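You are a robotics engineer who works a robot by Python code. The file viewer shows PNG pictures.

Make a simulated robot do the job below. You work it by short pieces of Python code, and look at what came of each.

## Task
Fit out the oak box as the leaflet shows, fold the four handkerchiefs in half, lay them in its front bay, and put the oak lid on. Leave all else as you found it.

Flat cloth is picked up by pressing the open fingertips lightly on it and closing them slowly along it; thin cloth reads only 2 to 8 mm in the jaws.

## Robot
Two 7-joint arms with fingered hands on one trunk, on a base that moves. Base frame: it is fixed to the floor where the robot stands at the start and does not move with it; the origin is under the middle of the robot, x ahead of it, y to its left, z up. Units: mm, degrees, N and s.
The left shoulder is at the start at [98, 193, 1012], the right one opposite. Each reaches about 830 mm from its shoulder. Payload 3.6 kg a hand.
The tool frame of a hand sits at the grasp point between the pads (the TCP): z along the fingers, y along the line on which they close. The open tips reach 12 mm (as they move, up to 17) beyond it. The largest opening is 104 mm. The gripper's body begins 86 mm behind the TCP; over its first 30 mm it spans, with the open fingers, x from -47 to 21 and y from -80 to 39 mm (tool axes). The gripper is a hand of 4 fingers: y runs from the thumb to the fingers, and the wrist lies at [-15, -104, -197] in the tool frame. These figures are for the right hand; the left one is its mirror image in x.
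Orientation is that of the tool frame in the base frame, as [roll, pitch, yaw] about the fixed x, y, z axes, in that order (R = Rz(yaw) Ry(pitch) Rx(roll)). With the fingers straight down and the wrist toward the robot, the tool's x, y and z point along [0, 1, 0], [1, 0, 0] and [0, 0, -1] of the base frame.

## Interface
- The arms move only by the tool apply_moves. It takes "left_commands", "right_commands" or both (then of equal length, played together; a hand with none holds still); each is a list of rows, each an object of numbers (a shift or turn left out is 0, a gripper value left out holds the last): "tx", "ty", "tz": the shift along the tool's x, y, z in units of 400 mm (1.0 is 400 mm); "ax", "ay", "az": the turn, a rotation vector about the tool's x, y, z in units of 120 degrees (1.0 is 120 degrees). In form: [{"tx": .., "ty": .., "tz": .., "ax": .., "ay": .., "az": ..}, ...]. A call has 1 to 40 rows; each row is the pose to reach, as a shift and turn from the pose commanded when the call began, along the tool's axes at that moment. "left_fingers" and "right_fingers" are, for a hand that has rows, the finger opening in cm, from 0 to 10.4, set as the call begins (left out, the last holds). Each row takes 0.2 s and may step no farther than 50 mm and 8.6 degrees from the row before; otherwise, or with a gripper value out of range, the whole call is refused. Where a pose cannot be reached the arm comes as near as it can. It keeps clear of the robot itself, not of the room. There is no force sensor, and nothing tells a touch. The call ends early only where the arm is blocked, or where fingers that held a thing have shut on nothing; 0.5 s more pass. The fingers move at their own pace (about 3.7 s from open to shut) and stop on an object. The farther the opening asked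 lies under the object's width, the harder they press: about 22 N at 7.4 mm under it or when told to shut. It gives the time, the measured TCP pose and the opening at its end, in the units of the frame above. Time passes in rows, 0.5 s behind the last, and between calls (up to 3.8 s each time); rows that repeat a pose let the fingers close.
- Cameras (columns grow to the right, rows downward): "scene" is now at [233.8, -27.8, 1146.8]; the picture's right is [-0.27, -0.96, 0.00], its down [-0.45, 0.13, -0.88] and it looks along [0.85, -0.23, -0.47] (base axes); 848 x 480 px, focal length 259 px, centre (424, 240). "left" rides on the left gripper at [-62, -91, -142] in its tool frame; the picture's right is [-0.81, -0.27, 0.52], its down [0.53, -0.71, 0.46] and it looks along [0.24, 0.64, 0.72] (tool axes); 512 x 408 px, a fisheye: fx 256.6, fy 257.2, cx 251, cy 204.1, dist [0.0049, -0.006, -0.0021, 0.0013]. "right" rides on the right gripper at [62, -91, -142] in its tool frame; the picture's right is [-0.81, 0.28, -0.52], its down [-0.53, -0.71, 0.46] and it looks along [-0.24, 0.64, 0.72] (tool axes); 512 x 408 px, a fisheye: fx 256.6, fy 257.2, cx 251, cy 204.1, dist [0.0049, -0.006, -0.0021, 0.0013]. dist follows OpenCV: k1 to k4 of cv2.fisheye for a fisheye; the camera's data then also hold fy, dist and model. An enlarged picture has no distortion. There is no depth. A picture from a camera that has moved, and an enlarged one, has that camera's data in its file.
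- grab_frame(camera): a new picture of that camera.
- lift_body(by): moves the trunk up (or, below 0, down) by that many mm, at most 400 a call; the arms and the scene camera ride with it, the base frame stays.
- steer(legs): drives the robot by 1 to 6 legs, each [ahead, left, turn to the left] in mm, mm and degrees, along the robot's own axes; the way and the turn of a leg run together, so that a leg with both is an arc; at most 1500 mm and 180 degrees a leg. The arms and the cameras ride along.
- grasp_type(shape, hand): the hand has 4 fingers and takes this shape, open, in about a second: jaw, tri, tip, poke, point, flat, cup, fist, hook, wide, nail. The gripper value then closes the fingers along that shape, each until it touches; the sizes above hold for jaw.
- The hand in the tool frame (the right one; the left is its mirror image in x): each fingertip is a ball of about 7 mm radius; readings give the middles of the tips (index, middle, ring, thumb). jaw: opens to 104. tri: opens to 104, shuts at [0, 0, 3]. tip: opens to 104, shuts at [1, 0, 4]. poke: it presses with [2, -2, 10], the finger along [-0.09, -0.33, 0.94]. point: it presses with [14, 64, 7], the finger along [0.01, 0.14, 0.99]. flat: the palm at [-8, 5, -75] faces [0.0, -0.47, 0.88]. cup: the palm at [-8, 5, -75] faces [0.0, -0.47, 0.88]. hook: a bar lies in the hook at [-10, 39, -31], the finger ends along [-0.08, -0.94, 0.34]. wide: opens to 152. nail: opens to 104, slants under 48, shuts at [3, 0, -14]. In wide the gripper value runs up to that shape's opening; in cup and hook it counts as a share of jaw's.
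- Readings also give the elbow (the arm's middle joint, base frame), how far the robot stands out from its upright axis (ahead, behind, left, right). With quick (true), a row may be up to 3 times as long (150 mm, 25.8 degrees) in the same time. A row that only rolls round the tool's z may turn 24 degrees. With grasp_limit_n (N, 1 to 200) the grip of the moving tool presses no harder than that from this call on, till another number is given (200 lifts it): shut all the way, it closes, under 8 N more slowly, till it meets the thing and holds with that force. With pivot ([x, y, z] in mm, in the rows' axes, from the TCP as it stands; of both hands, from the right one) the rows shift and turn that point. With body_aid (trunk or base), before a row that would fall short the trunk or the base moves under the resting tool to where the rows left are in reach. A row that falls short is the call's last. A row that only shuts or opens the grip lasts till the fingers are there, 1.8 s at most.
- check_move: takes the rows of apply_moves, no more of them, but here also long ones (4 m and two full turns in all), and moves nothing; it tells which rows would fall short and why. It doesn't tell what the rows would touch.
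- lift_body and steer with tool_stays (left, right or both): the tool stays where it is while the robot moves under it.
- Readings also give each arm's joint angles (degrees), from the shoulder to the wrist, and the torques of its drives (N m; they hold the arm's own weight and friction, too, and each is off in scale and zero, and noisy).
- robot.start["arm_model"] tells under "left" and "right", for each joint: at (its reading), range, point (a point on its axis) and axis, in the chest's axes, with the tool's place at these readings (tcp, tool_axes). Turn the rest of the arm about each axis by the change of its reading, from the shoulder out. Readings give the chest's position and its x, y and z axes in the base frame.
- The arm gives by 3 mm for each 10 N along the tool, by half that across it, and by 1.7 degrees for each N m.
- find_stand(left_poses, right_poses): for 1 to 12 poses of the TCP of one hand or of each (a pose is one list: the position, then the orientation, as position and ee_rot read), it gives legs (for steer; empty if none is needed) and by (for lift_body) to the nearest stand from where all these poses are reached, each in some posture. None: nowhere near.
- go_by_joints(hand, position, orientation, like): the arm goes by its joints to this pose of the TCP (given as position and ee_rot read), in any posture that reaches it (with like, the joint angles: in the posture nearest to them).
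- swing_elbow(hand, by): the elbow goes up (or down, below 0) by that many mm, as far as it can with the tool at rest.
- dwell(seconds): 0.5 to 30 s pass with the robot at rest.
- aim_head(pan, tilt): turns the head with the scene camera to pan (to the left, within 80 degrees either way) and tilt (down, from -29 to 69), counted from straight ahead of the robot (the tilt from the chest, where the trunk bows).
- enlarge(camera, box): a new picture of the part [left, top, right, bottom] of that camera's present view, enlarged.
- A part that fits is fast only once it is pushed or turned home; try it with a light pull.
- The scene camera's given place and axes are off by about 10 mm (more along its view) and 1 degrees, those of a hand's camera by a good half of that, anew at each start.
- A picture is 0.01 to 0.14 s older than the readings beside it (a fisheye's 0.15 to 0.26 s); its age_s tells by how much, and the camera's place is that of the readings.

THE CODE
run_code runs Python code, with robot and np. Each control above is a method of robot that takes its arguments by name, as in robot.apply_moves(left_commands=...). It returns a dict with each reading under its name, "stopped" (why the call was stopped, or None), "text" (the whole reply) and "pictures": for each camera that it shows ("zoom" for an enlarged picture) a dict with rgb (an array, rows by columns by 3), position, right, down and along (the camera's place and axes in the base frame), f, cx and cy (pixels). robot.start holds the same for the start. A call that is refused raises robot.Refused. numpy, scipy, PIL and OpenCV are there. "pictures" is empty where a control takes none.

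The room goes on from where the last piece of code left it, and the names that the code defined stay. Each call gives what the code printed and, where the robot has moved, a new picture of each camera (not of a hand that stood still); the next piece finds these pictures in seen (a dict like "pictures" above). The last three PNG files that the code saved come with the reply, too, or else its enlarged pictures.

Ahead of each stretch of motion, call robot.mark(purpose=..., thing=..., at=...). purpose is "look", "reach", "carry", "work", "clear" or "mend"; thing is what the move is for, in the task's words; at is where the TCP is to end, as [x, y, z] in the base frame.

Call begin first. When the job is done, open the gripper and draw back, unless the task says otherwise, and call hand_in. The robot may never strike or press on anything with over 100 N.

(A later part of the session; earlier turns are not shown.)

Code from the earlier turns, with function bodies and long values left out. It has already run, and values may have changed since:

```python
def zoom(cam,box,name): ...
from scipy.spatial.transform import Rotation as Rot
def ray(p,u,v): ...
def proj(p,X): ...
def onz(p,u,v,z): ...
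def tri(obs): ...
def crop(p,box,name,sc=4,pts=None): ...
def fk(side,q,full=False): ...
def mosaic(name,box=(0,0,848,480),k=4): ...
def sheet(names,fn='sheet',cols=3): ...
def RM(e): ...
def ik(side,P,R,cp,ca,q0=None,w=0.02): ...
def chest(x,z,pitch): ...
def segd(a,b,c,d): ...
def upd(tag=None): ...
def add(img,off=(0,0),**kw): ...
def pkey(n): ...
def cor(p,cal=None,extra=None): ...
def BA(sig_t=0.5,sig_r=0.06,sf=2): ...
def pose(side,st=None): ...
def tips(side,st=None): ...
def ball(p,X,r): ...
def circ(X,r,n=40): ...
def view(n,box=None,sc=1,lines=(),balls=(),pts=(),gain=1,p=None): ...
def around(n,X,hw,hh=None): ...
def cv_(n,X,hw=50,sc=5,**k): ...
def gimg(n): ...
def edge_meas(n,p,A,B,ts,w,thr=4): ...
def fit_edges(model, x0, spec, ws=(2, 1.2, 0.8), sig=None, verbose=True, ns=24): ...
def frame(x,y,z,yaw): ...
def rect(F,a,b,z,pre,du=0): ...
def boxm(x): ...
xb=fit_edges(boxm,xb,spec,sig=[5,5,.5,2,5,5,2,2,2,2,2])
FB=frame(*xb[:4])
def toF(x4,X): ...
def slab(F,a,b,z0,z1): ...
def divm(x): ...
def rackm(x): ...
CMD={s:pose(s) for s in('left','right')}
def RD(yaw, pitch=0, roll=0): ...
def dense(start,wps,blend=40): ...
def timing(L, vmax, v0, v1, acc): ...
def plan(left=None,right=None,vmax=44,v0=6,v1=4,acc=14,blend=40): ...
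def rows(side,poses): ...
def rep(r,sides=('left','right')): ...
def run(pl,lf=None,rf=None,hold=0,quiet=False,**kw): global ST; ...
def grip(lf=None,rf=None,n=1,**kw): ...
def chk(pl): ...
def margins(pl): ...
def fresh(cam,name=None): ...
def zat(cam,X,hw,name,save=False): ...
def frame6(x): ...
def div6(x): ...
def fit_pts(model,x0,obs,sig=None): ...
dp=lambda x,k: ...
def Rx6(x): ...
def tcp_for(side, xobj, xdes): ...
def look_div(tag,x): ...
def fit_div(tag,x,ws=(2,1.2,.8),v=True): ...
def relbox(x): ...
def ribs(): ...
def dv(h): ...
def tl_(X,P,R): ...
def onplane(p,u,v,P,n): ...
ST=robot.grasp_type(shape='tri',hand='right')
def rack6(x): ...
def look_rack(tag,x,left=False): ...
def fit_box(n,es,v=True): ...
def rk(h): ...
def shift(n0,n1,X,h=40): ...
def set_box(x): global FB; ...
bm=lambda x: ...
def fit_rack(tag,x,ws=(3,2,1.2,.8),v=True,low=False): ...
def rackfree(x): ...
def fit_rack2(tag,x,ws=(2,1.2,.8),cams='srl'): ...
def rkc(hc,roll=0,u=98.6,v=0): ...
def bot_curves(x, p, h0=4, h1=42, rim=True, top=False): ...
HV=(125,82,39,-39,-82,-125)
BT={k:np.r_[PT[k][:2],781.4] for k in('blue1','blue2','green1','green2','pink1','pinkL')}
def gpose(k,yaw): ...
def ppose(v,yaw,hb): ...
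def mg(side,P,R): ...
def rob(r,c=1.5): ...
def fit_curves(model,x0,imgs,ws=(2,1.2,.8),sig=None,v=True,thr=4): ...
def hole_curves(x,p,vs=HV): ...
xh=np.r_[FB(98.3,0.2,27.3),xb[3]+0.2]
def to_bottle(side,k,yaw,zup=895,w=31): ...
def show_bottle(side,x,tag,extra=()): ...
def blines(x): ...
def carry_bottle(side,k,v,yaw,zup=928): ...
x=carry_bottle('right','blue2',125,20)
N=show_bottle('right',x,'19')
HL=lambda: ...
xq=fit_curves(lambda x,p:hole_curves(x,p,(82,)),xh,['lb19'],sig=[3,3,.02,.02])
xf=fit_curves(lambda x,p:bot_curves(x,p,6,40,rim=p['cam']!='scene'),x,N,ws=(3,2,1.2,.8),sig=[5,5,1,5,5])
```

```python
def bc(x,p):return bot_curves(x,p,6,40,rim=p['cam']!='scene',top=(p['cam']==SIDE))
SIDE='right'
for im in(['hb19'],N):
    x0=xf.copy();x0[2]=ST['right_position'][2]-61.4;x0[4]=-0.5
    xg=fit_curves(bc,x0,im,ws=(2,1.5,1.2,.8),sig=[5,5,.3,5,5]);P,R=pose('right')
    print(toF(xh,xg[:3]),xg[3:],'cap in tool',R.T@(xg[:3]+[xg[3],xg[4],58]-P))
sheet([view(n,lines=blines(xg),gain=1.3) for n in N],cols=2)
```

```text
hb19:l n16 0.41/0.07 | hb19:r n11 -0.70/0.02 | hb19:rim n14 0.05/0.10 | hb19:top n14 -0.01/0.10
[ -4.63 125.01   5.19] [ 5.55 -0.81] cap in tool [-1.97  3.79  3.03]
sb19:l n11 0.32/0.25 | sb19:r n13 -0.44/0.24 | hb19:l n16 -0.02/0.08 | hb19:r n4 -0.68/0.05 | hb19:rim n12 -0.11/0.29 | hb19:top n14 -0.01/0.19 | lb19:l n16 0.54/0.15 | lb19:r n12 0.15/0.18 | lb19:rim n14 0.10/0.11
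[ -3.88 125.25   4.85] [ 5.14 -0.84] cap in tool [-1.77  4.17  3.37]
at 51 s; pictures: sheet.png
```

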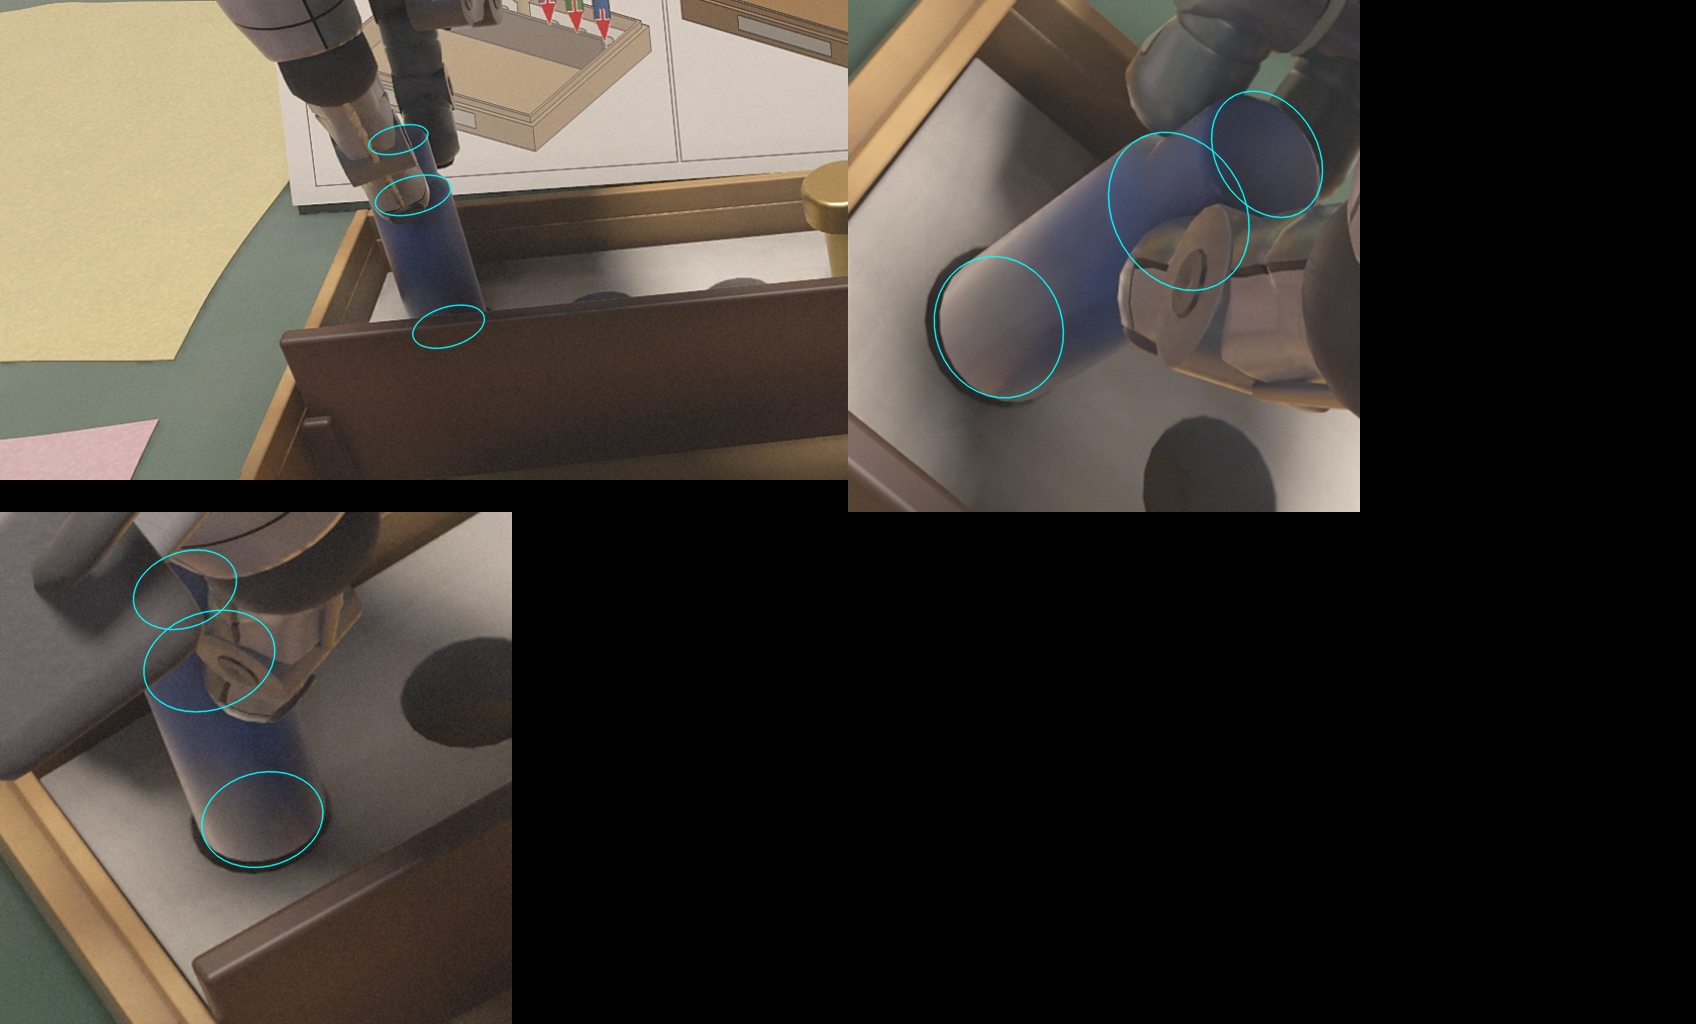

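```python
def bot_curves(x,p,h0=6,h1=40,rim=True,top=False):
    c=np.array(x[:3]);a=np.array([x[3]/58,x[4]/58,1]);a/=np.linalg.norm(a)
    d=p['position']-c;d-=a*(d@a);L=np.linalg.norm(d);d/=L;s=np.cross(a,d);M={};r=11.0;k=r/L
    hh=np.linspace(h0,h1,16)[:,None]
    for nm,sg in(('l',-1),('r',1)):M[nm]=(c+a*hh+r*(k*d+sg*np.sqrt(1-k*k)*s),np.tile(a,(16,1)))
    t=np.linspace(-1.2,1.2,14)[:,None]
    if rim:M['rim']=(c+a*0.6+10.65*(np.cos(t)*d+np.sin(t)*s),-np.sin(t)*d+np.cos(t)*s)
    if top:M['top']=(c+a*65.2+8.0*(-np.cos(t)*d+np.sin(t)*s),np.sin(t)*d+np.cos(t)*s)
    return M
def bottle_pose(side,x,foot):
    a=np.array([x[3]/58,x[4]/58,1]);a/=np.linalg.norm(a);ax=np.cross(a,[0,0,1.]);D=Rot.from_rotvec(ax/max(np.linalg.norm(ax),1e-9)*np.arccos(a[2])).as_matrix()
    P,R=CMD[side];return foot+D@(P-x[:3]),D@R
xg=fit_curves(bc,xg,N,ws=(1.5,1.2,.8),sig=[5,5,.3,5,5]);print(toF(xh,xg[:3]),xg[3:])
FH=frame(*xh);foot=FH(-0.7,124.3,0)
A=bottle_pose('right',xg,foot+[0,0,3]);B=bottle_pose('right',xg,foot+[0,0,-8])
robot.mark(purpose="carry", thing="blue bottle", at=(B[0]-[0,0,12]).tolist())
run({'right':plan(right=[A],vmax=20,v0=15,v1=10)['right']+plan(right=[A],vmax=20,v0=15,v1=10)['right'][-1:]+[(A[0]+(B[0]-A[0])*t,A[1]) for t in(.3,.65,1)]})
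x=np.r_[foot+[0,0,-8],0,0];N=show_bottle('right',x,'20');zat('left',x[:3]+[0,0,10],25,'lb20');N.append('lb20')
sheet([view(n,lines=blines(x)[1:],gain=1.3) for n in N],cols=2)
```

```text
sb19:l n15 -0.10/0.35 | sb19:r n16 -0.04/0.17 | hb19:l n16 -0.19/0.00 | hb19:r n11 -0.22/0.08 | hb19:rim n14 -0.19/0.10 | hb19:top n14 0.12/0.19 | lb19:l n16 0.30/0.03 | lb19:r n6 0.17/0.23 | lb19:rim n14 0.16/0.08
[ -4.13 124.77   5.59] [ 4.26 -0.21]
right t 52.9 pos [698.7 539.9 861.1] err [-0.15  0.13 -0.33] rot [176.1, 1.5, 110.2] w 10.9 q [132.7, -1.8, -90.2, 68.7, -122.1, 73.5, -115.0]
at 53 s; pictures: scene, right, sheet.png
```

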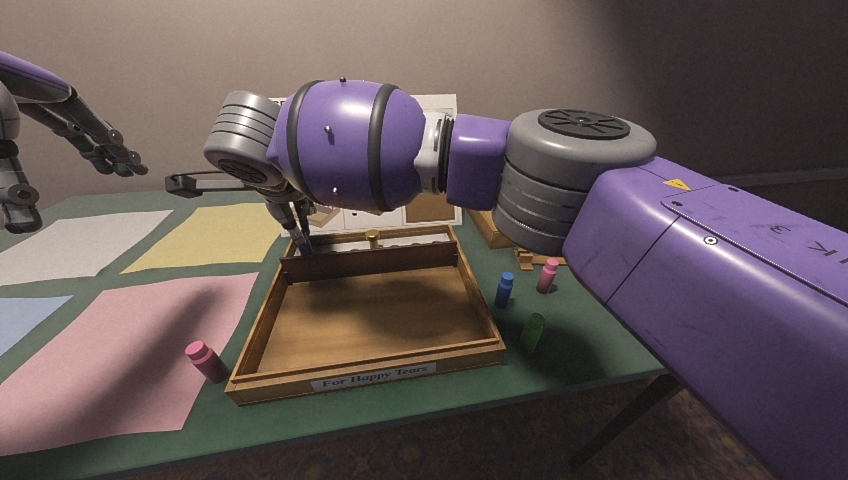

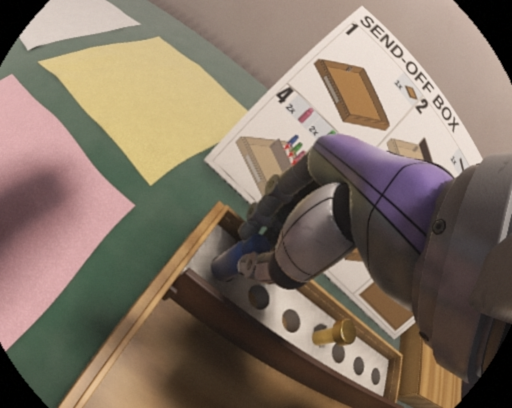

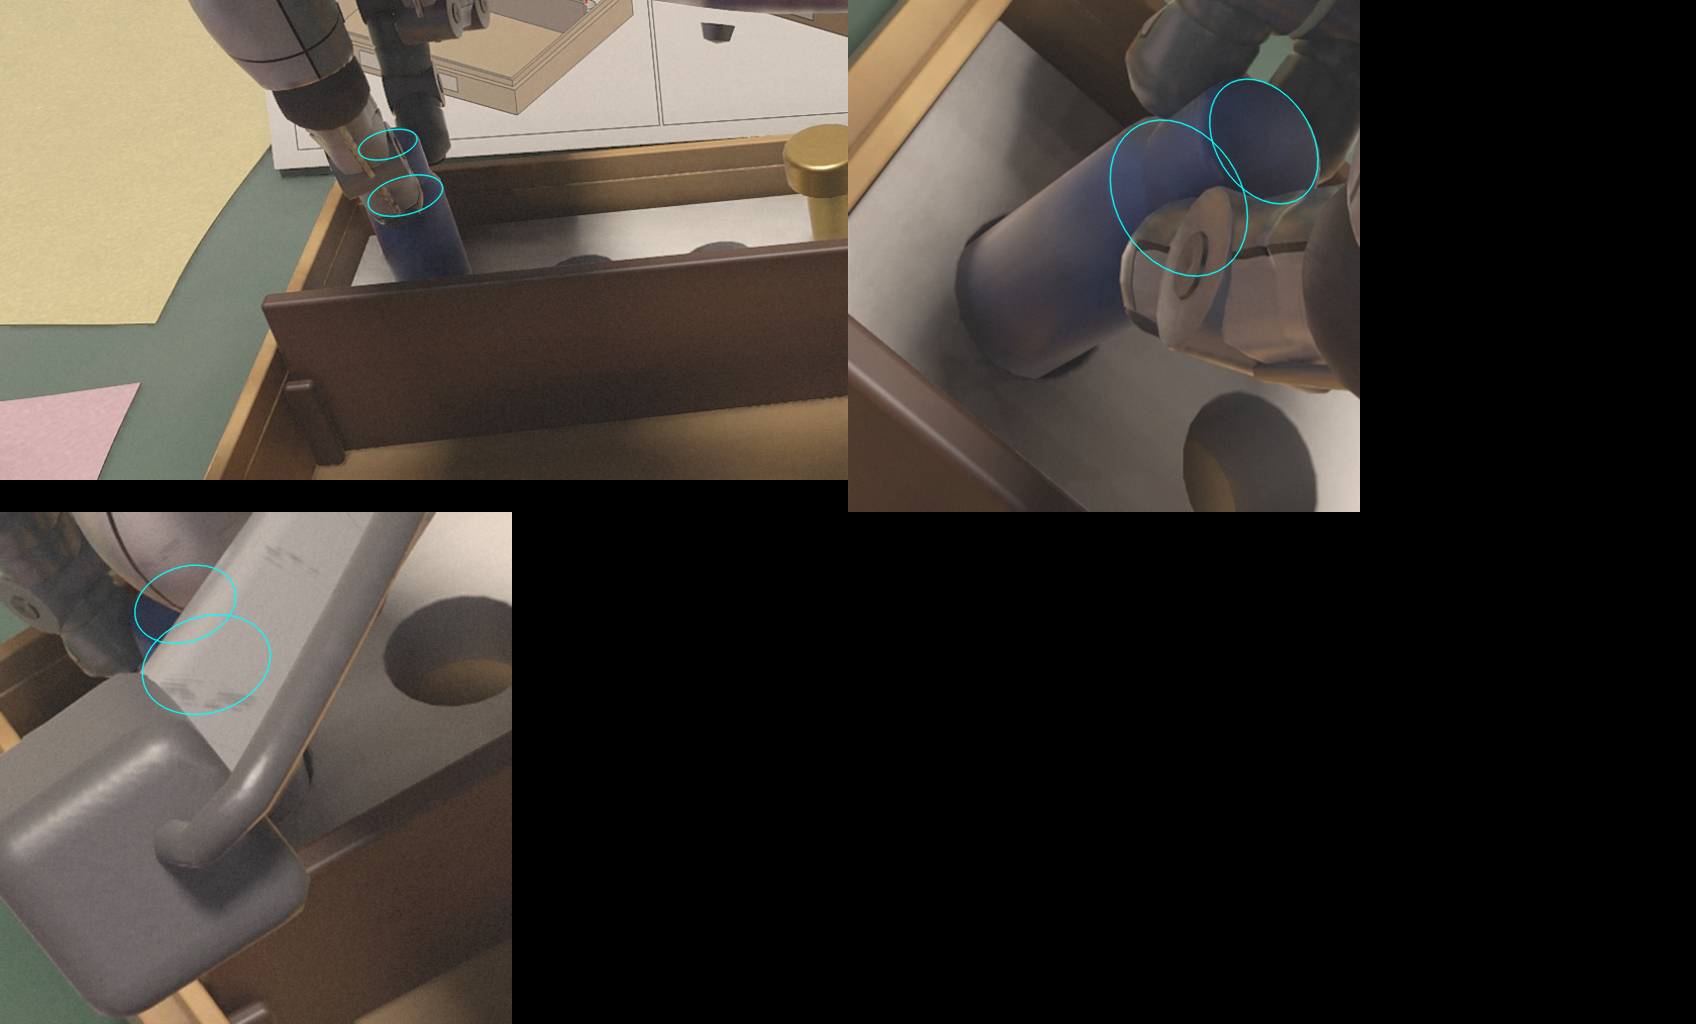

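```python
def seat(side,k,d=12.2):
    P,R=CMD[side]
    robot.mark(purpose="carry", thing=k[:-1]+" bottle", at=(P-[0,0,d]).tolist())
    run({side:[(P-[0,0,d*t],R) for t in(.4,.8,1)]})
    robot.mark(purpose="clear", thing=k[:-1]+" bottle", at=(P-[0,0,d]).tolist())
    grip(**{side[0]+'f':30},grasp_limit_n=20)
def gpose(k,yaw,side='right'):
    R=RD(yaw);return np.r_[BT[k][:2],842.8]-3.6*R[:,1]+(0.8 if side=='right' else -0.8)*R[:,0],R
seat('right','blue2')
to_bottle('right','blue1',20,w=30)
x=np.r_[BT['blue1'],0,0];N=show_bottle('right',x,'21')
sheet([view(n,lines=blines(x),balls=[(t,6.5) for t in tips('right')],gain=1.3) for n in N],cols=2)
```

```text
right t 53.7 pos [699.  539.8 850.3] err [0.15 0.03 1.07] rot [176.0, 1.5, 110.2] w 10.9 q [131.7, -1.7, -90.9, 68.9, -123.0, 72.7, -114.3]
right t 55.2 pos [698.8 539.8 849.1] err [-0.05  0.03 -0.13] rot [176.1, 1.5, 110.1] w 30.3 q [131.6, -1.7, -91.0, 69.0, -123.0, 72.7, -114.2]
right [21, 21, 27, 34, 34, 34, 32, 26, 21, 17, 14, 13, 12, 12] [ 131.   67.  -87.  132. -116.   72. -121.]
right t 58.5 pos [607.7 190.2 843.1] err [-0.17  0.08  0.3 ] rot [179.9, -0.1, 110.0] w 30.3 q [130.0, 67.6, -86.9, 132.0, -116.6, 72.5, -121.3]
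at 58 s; pictures: scene, right, sheet.png
```

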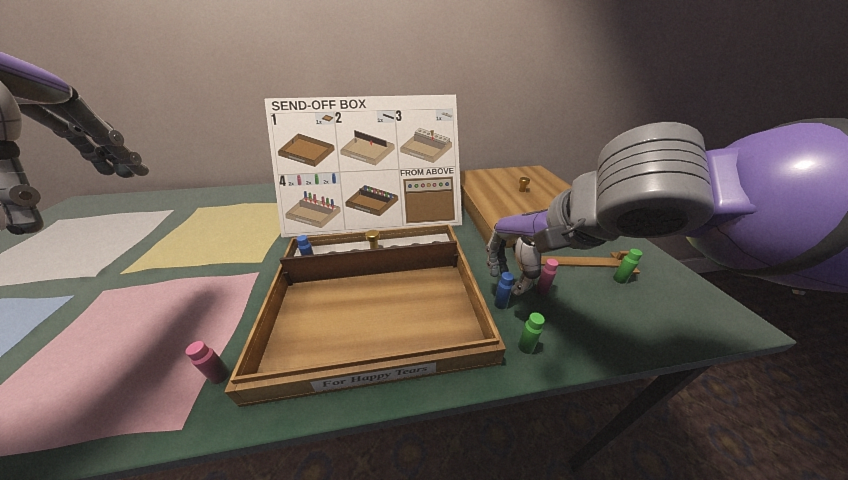

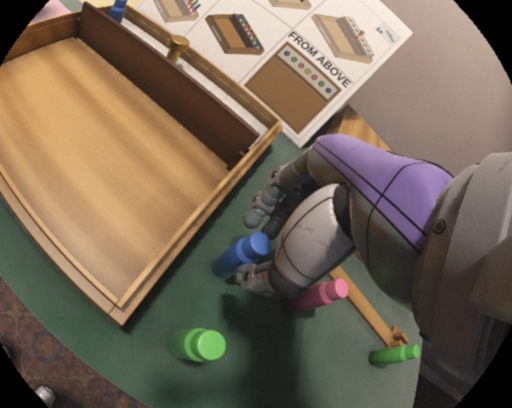

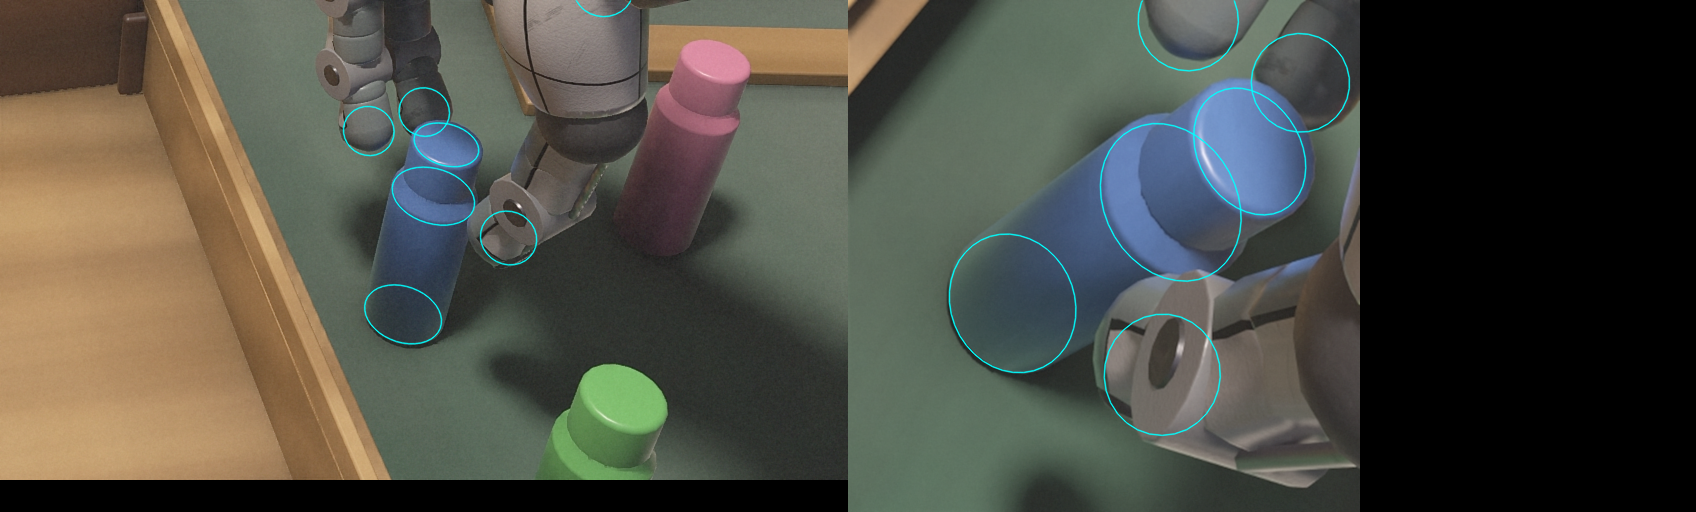

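```python
def blines(x):
    a=np.array([x[3]/58,x[4]/58,1]);c=np.array(x[:3]);return [circ(c,11),circ(c+a*47,11),circ(c+a*65.5,8.3)]
def measure_bottle(side,x,v,tag,free):
    global SIDE
    SIDE=side
    N=show_bottle(side,x,tag)
    near=sorted([a for a in free if a!=v],key=lambda a:abs(a-v))[:2]
    H=[]
    for a in near:
        if abs(a-v)<130:zat(side,frame(*xh)(0,a,0),30,f'h{a}_'+tag);H.append(f'h{a}_'+tag)
    xq=xh
    if H:xq=fit_curves(lambda x,p:hole_curves(x,p,near),xh,H,sig=[3,3,.02,.02]);print('hand sees rack',toF(xh,xq[:3]))
    x0=x.copy();x0[2]=ST[side+'_position'][2]-61.4;P,R=pose(side)
    best=None
    for lean in(0,3,6):
        c=P+R@[-1 if side=='right' else 1,3.8,3.4];x0[:2]=c[:2]-lean*R[:2,1];x0[3:]=lean*R[:2,1]
        xg=fit_curves(bc,x0,N,ws=(2.5,1.5,1,.8),sig=[5,5,.3,5,5],v=False)
        n=sum(len(edge_meas(i,cor(i),X,X+T,[0.],.4)) for i in N for e,(Xs,Ts) in bc(xg,cor(i)).items() for X,T in zip(Xs,Ts))
        print(lean,n,toF(xh,xg[:3]),xg[3:])
        if best is None or n>best[0]:best=(n,xg)
    xg=best[1];print('cap in tool',R.T@(xg[:3]+[xg[3],xg[4],58]-P))
    sheet([view(n,lines=blines(xg)+[circ(frame(*xq)(0,a,0),12.2) for a in HV],gain=1.3) for n in N+H],cols=2)
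    return xg,frame(*xq)(0,v,0)
x=carry_bottle('right','blue1',-125,15)
xg,foot=measure_bottle('right',x,-125,'22',[82,39,-39,-82,-125])
```

```text
right t 60.0 pos [607.7 190.2 842.7] err [-0.17  0.08 -0.1 ] rot [179.9, -0.1, 110.0] w 8.8 q [129.9, 67.6, -86.9, 132.0, -116.6, 72.4, -121.3]
[[8.1, 10.0, 4.2], [-9.5, 11.8, 3.1], [-25.3, -6.5, -59.1], [-0.2, -13.2, 3.3]]
right [12, 13, 15, 20, 28, 32, 32, 33, 35, 36, 37] [ 133.   38.  -87.   95. -115.   74. -125.]
right t 62.5 pos [740.2 292.9 874.7] err [ 0.29 -0.06 -0.4 ] rot [-179.9, 0.2, 105.1] w 8.5 q [132.4, 37.7, -86.3, 94.7, -115.1, 74.3, -125.1]
h-82_22:-82 n28 0.22/0.24 | h-82_22:-39 n7 -0.01/0.08 | h-39_22:-82 n5 -0.01/0.07 | h-39_22:-39 n28 0.20/0.21
hand sees rack [-1.95 -1.35 -0.  ]
0 75 [  -2.72 -126.68    5.  ] [4.48 0.03]
3 75 [  -2.72 -126.68    5.  ] [4.49 0.03]
6 75 [  -2.73 -126.68    5.  ] [4.5  0.03]
cap in tool [-2.39  4.2   3.  ]
at 63 s; pictures: scene, right, sheet.png
```

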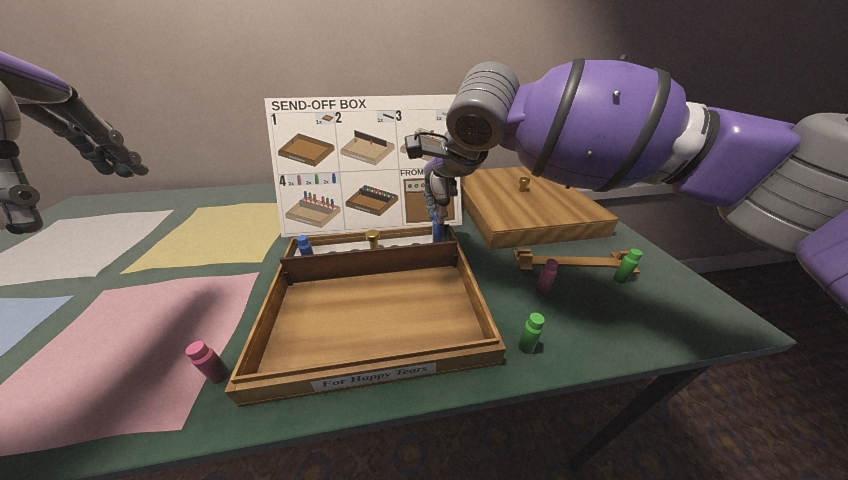

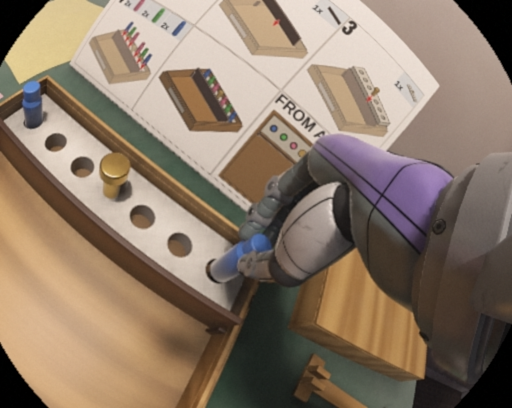

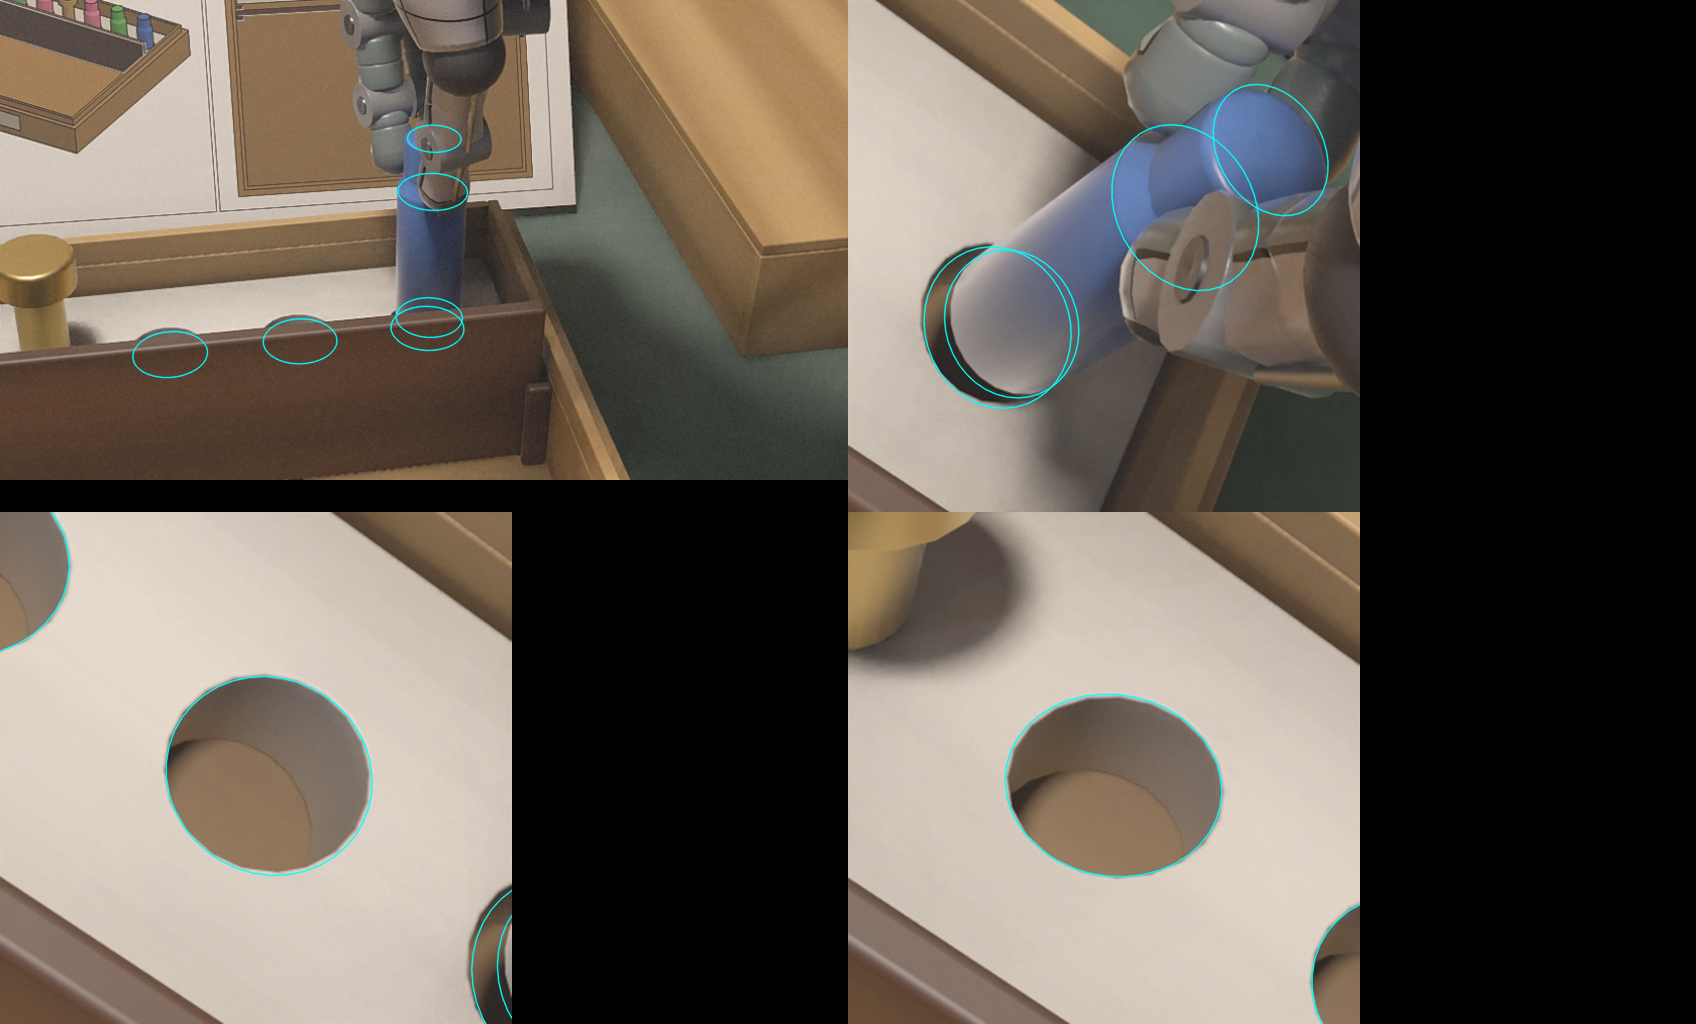

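```python
def start_in(side,k,xg,foot):
    A=bottle_pose(side,xg,foot+[0,0,3]);B=bottle_pose(side,xg,foot+[0,0,-8])
    robot.mark(purpose="carry", thing=k[:-1]+" bottle", at=(B[0]-[0,0,11.5]).tolist())
    P,R=CMD[side];big=np.degrees(Rot.from_matrix(A[1]@R.T).magnitude())>2 or np.linalg.norm((A[0]-P)[:2])>2
    a=plan(**{side:[A]},vmax=20,v0=15,v1=10)[side]
    run({side:a+(a[-1:] if big else [])+[(A[0]+(B[0]-A[0])*t,A[1]) for t in(.3,.65,1)]})
    x=np.r_[foot+[0,0,-8],0,0];N=show_bottle(side,x,'in')
    sheet([view(n,lines=blines(x)[1:],gain=1.3) for n in N],cols=2)
foot=FH(-1.8,-125.9,0)
start_in('right','blue1',xg,foot)
```

```text
right t 64.0 pos [736.  294.1 861.7] err [ 0.04  0.25 -0.18] rot [175.8, 1.3, 105.0] w 8.5 q [130.8, 39.4, -87.6, 100.3, -122.2, 72.6, -120.0]
at 64 s; pictures: scene, right, sheet.png
```

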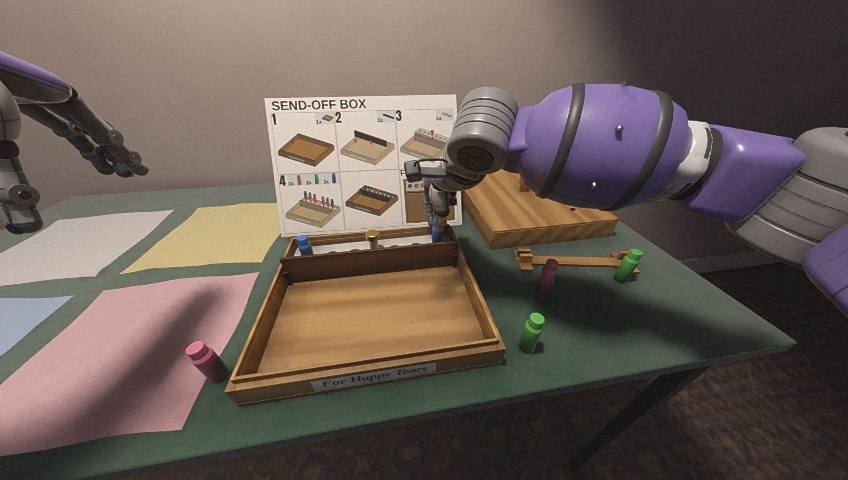

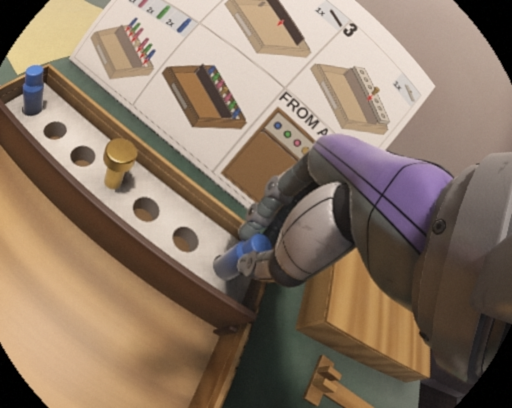

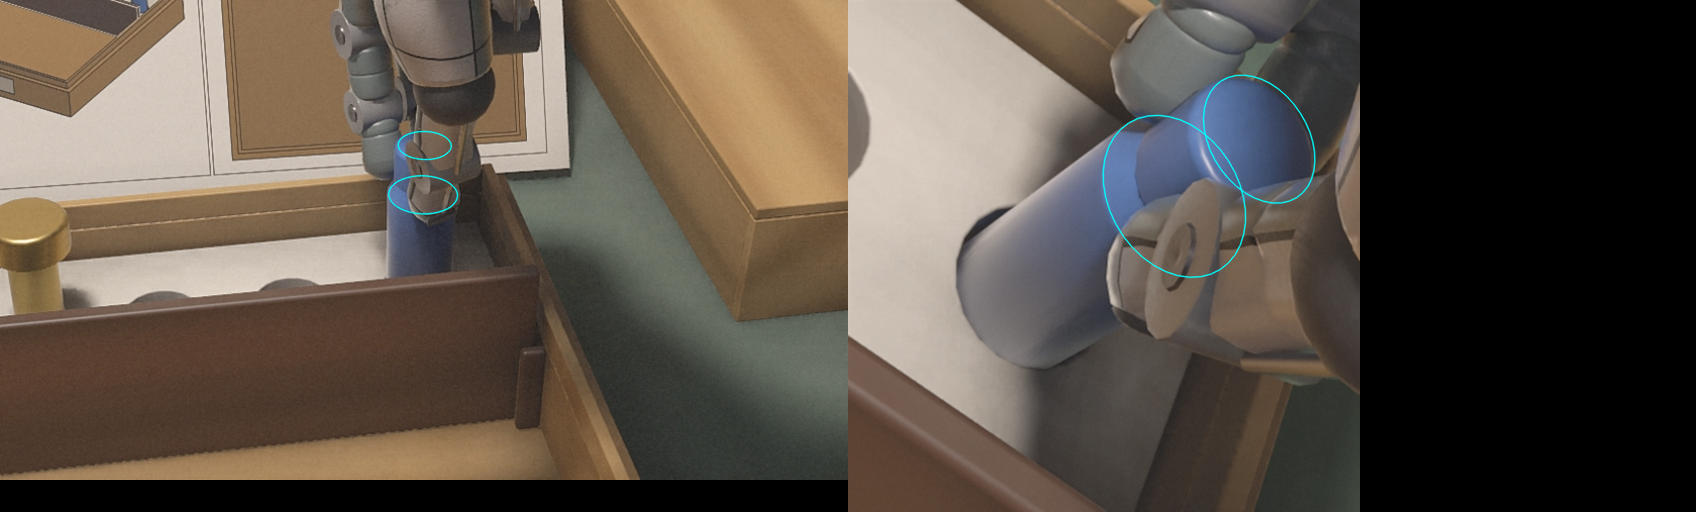

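```python
P,R=CMD['right'];INH={'right':(R.T@(foot+[0,0,-8]-P),RD(15).T@R)}
print(INH)
def ppose(v,yaw,hb,side='right'):
    f,dR=INH[side];R=RD(yaw)@dR
    return frame(*xh)(-1.3,v-0.8,hb)-R@f,R
def carry_bottle(side,k,v,yaw,zup=930):
    grip(**{side[0]+'f':0},grasp_limit_n=8)
    assert 4<ST[side+'_width']<18
    P,R=CMD[side];G,Rg=ppose(v,yaw,5,side)
    pl=plan(**{side:[(np.r_[P[:2],zup],R,22),(np.r_[G[:2],zup],Rg,22),(G,Rg)]},acc=12);margins(pl)
    robot.mark(purpose="carry", thing=k[:-1]+" bottle", at=G.tolist())
    run(pl)
    return np.r_[frame(*xh)(0,v,5),0,0]
seat('right','blue1',11.6)
to_bottle('right','pink1',12,w=30)
x=np.r_[BT['pink1'],0,0];N=show_bottle('right',x,'23')
SIDE='right';xg=fit_curves(bc,x,N,ws=(2.5,1.5,1),sig=[5,5,.3,.3,.3]);print(xg-x)
assert np.linalg.norm((xg-x)[:2])<2.5
x=carry_bottle('right','pink1',-39,15)
xg,foot=measure_bottle('right',x,-39,'24',[82,39,-39,-82])
```

```text
{'right': (array([-1.39,  0.13, 61.4 ]), array([[ 1.  ,  0.  , -0.02],
       [ 0.  ,  1.  ,  0.07],
       [ 0.02, -0.07,  1.  ]]))}
right t 64.9 pos [736.4 294.  850.7] err [0.44 0.15 0.42] rot [175.8, 1.3, 105.1] w 8.5 q [129.7, 39.5, -88.1, 100.5, -123.4, 71.7, -119.4]
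right t 66.4 pos [736.2 294.  850. ] err [ 0.24  0.15 -0.28] rot [175.8, 1.3, 105.1] w 30.9 q [129.6, 39.5, -88.1, 100.5, -123.5, 71.7, -119.3]
right [39, 37, 36, 33, 28, 23, 21, 19, 19, 19] [ 130.   77.  -87.  125. -114.   69. -129.]
right t 68.9 pos [640.1 108.8 843.1] err [-0.24 -0.34  0.3 ] rot [179.9, -0.1, 101.9] w 30.9 q [127.4, 77.1, -84.5, 125.6, -114.7, 69.5, -129.1]
sb23:l n16 0.07/0.08 | sb23:r n16 0.03/0.10 | hb23:l n16 0.03/0.00 | hb23:r n8 -0.14/0.15 | hb23:rim n14 -0.23/0.20 | hb23:top n14 0.29/0.07
[-1.02 -0.16  0.72  1.44 -0.45]
right t 70.6 pos [640.3 108.9 843.1] err [-0.04 -0.24  0.3 ] rot [179.9, -0.1, 101.9] w 11.9 q [127.4, 77.1, -84.5, 125.6, -114.7, 69.5, -129.1]
right [19, 20, 21, 23, 25, 28, 32, 32, 33, 33, 34, 36, 37, 37] [ 132.   26.  -87.   94. -123.   78. -114.]
right t 73.8 pos [722.7 378.8 874.8] err [ 0.07 -0.11 -0.08] rot [175.8, 1.0, 104.7] w 11.6 q [133.0, 25.7, -88.4, 93.8, -122.4, 76.7, -113.3]
h-82_24:-82 n28 0.06/0.13 | h39_24:39 n28 0.01/0.10
hand sees rack [-0.92 -1.4   0.  ]
0 63 [ -5.32 -37.83   4.54] [7.87 1.42]
3 65 [ -6.   -38.15   4.59] [8.74 2.19]
6 66 [ -6.01 -38.15   4.59] [8.76 2.19]
cap in tool [-0.39  8.9   4.18]
at 74 s; pictures: scene, right, sheet.png
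```

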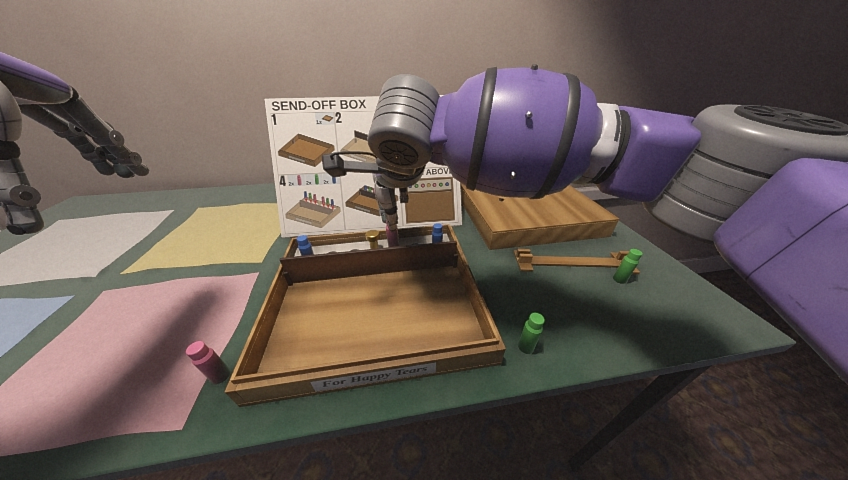

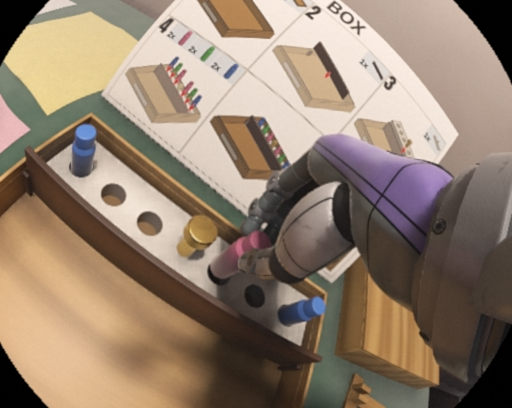

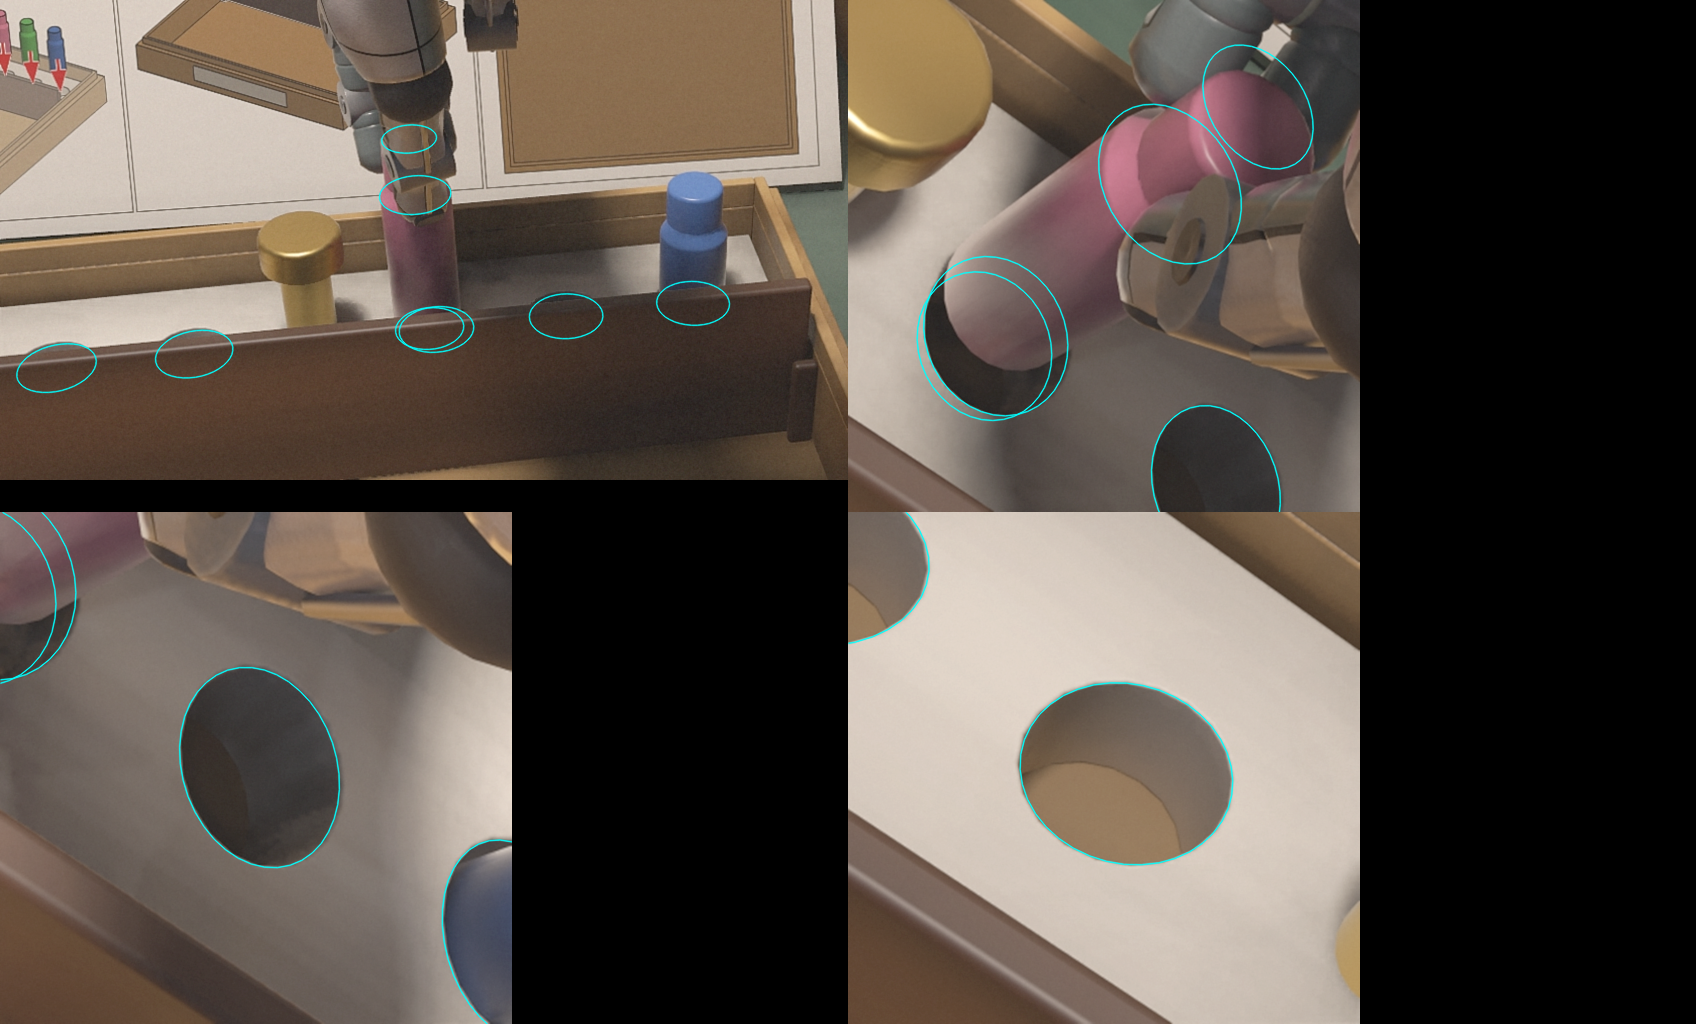

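```python
def refit(side,tag,starts):
    P,R=pose(side);N=['sb'+tag,'hb'+tag];best=None
    for lu,lv in starts:
        c=P+R@[-1 if side=='right' else 1,3.8,3.4];l=lu*R[:2,1]+lv*R[:2,0]
        x0=np.r_[c[:2]-l,P[2]-61.3,l]
        xg=fit_curves(bc,x0,N,ws=(1.6,1.2,.8),sig=[5,5,.3,5,5],v=False)
        n=sum(len(edge_meas(i,cor(i),X,X+T,[0.],.4)) for i in N for e,(Xs,Ts) in bc(xg,cor(i)).items() for X,T in zip(Xs,Ts))
        cap=R.T@(xg[:3]+[xg[3],xg[4],58]-P);print((lu,lv),n,toF(xh,xg[:3]),xg[3:],cap)
        n-=3*max(0,abs(cap[1]-4)-1.5)
        if best is None or n>best[0]:best=(n,xg)
    return best[1]
xg=refit('right','24',[(a,b) for a in(-4,-2,0) for b in(-2,0)])
sheet([view(n,lines=blines(xg),gain=1.3) for n in('sb24','hb24')],cols=2);print(toF(xh,xg[:3]),xg[3:],toF(xh,foot))
```

```text
(-4, -2) 80 [  1.54 -37.86   5.44] [-1.18 -0.43] [-0.85  6.22  3.14]
(-4, 0) 80 [  1.52 -37.84   5.46] [-1.19 -0.45] [-0.84  6.2   3.12]
(-2, -2) 80 [  1.53 -37.86   5.44] [-1.17 -0.43] [-0.85  6.23  3.14]
(-2, 0) 80 [  1.53 -37.86   5.44] [-1.18 -0.42] [-0.84  6.22  3.14]
(0, -2) 62 [ -4.87 -37.81   4.48] [7.53 1.33] [-0.68  8.64  4.28]
(0, 0) 61 [ -4.35 -37.76   4.47] [6.92 1.11] [-0.74  8.53  4.29]
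[  1.52 -37.84   5.46] [-1.19 -0.45] [ -0.91 -40.4    0.  ]
at 74 s; pictures: sheet.png
```

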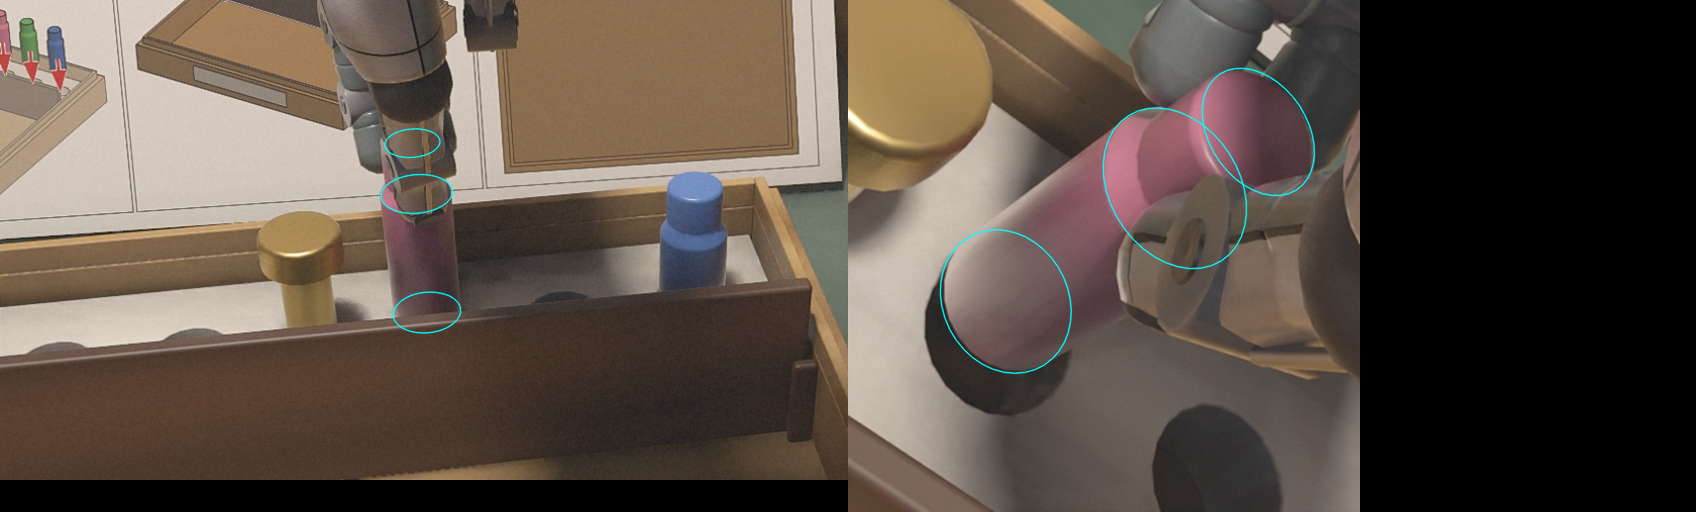

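```python
start_in('right','pink1',xg,foot)
```

```text
right t 75.1 pos [722.2 376.7 861.6] err [0.31 0.24 0.03] rot [176.9, 1.3, 105.3] w 11.6 q [131.9, 25.9, -88.9, 93.5, -122.4, 75.9, -114.1]
at 75 s; pictures: scene, right, sheet.png
```

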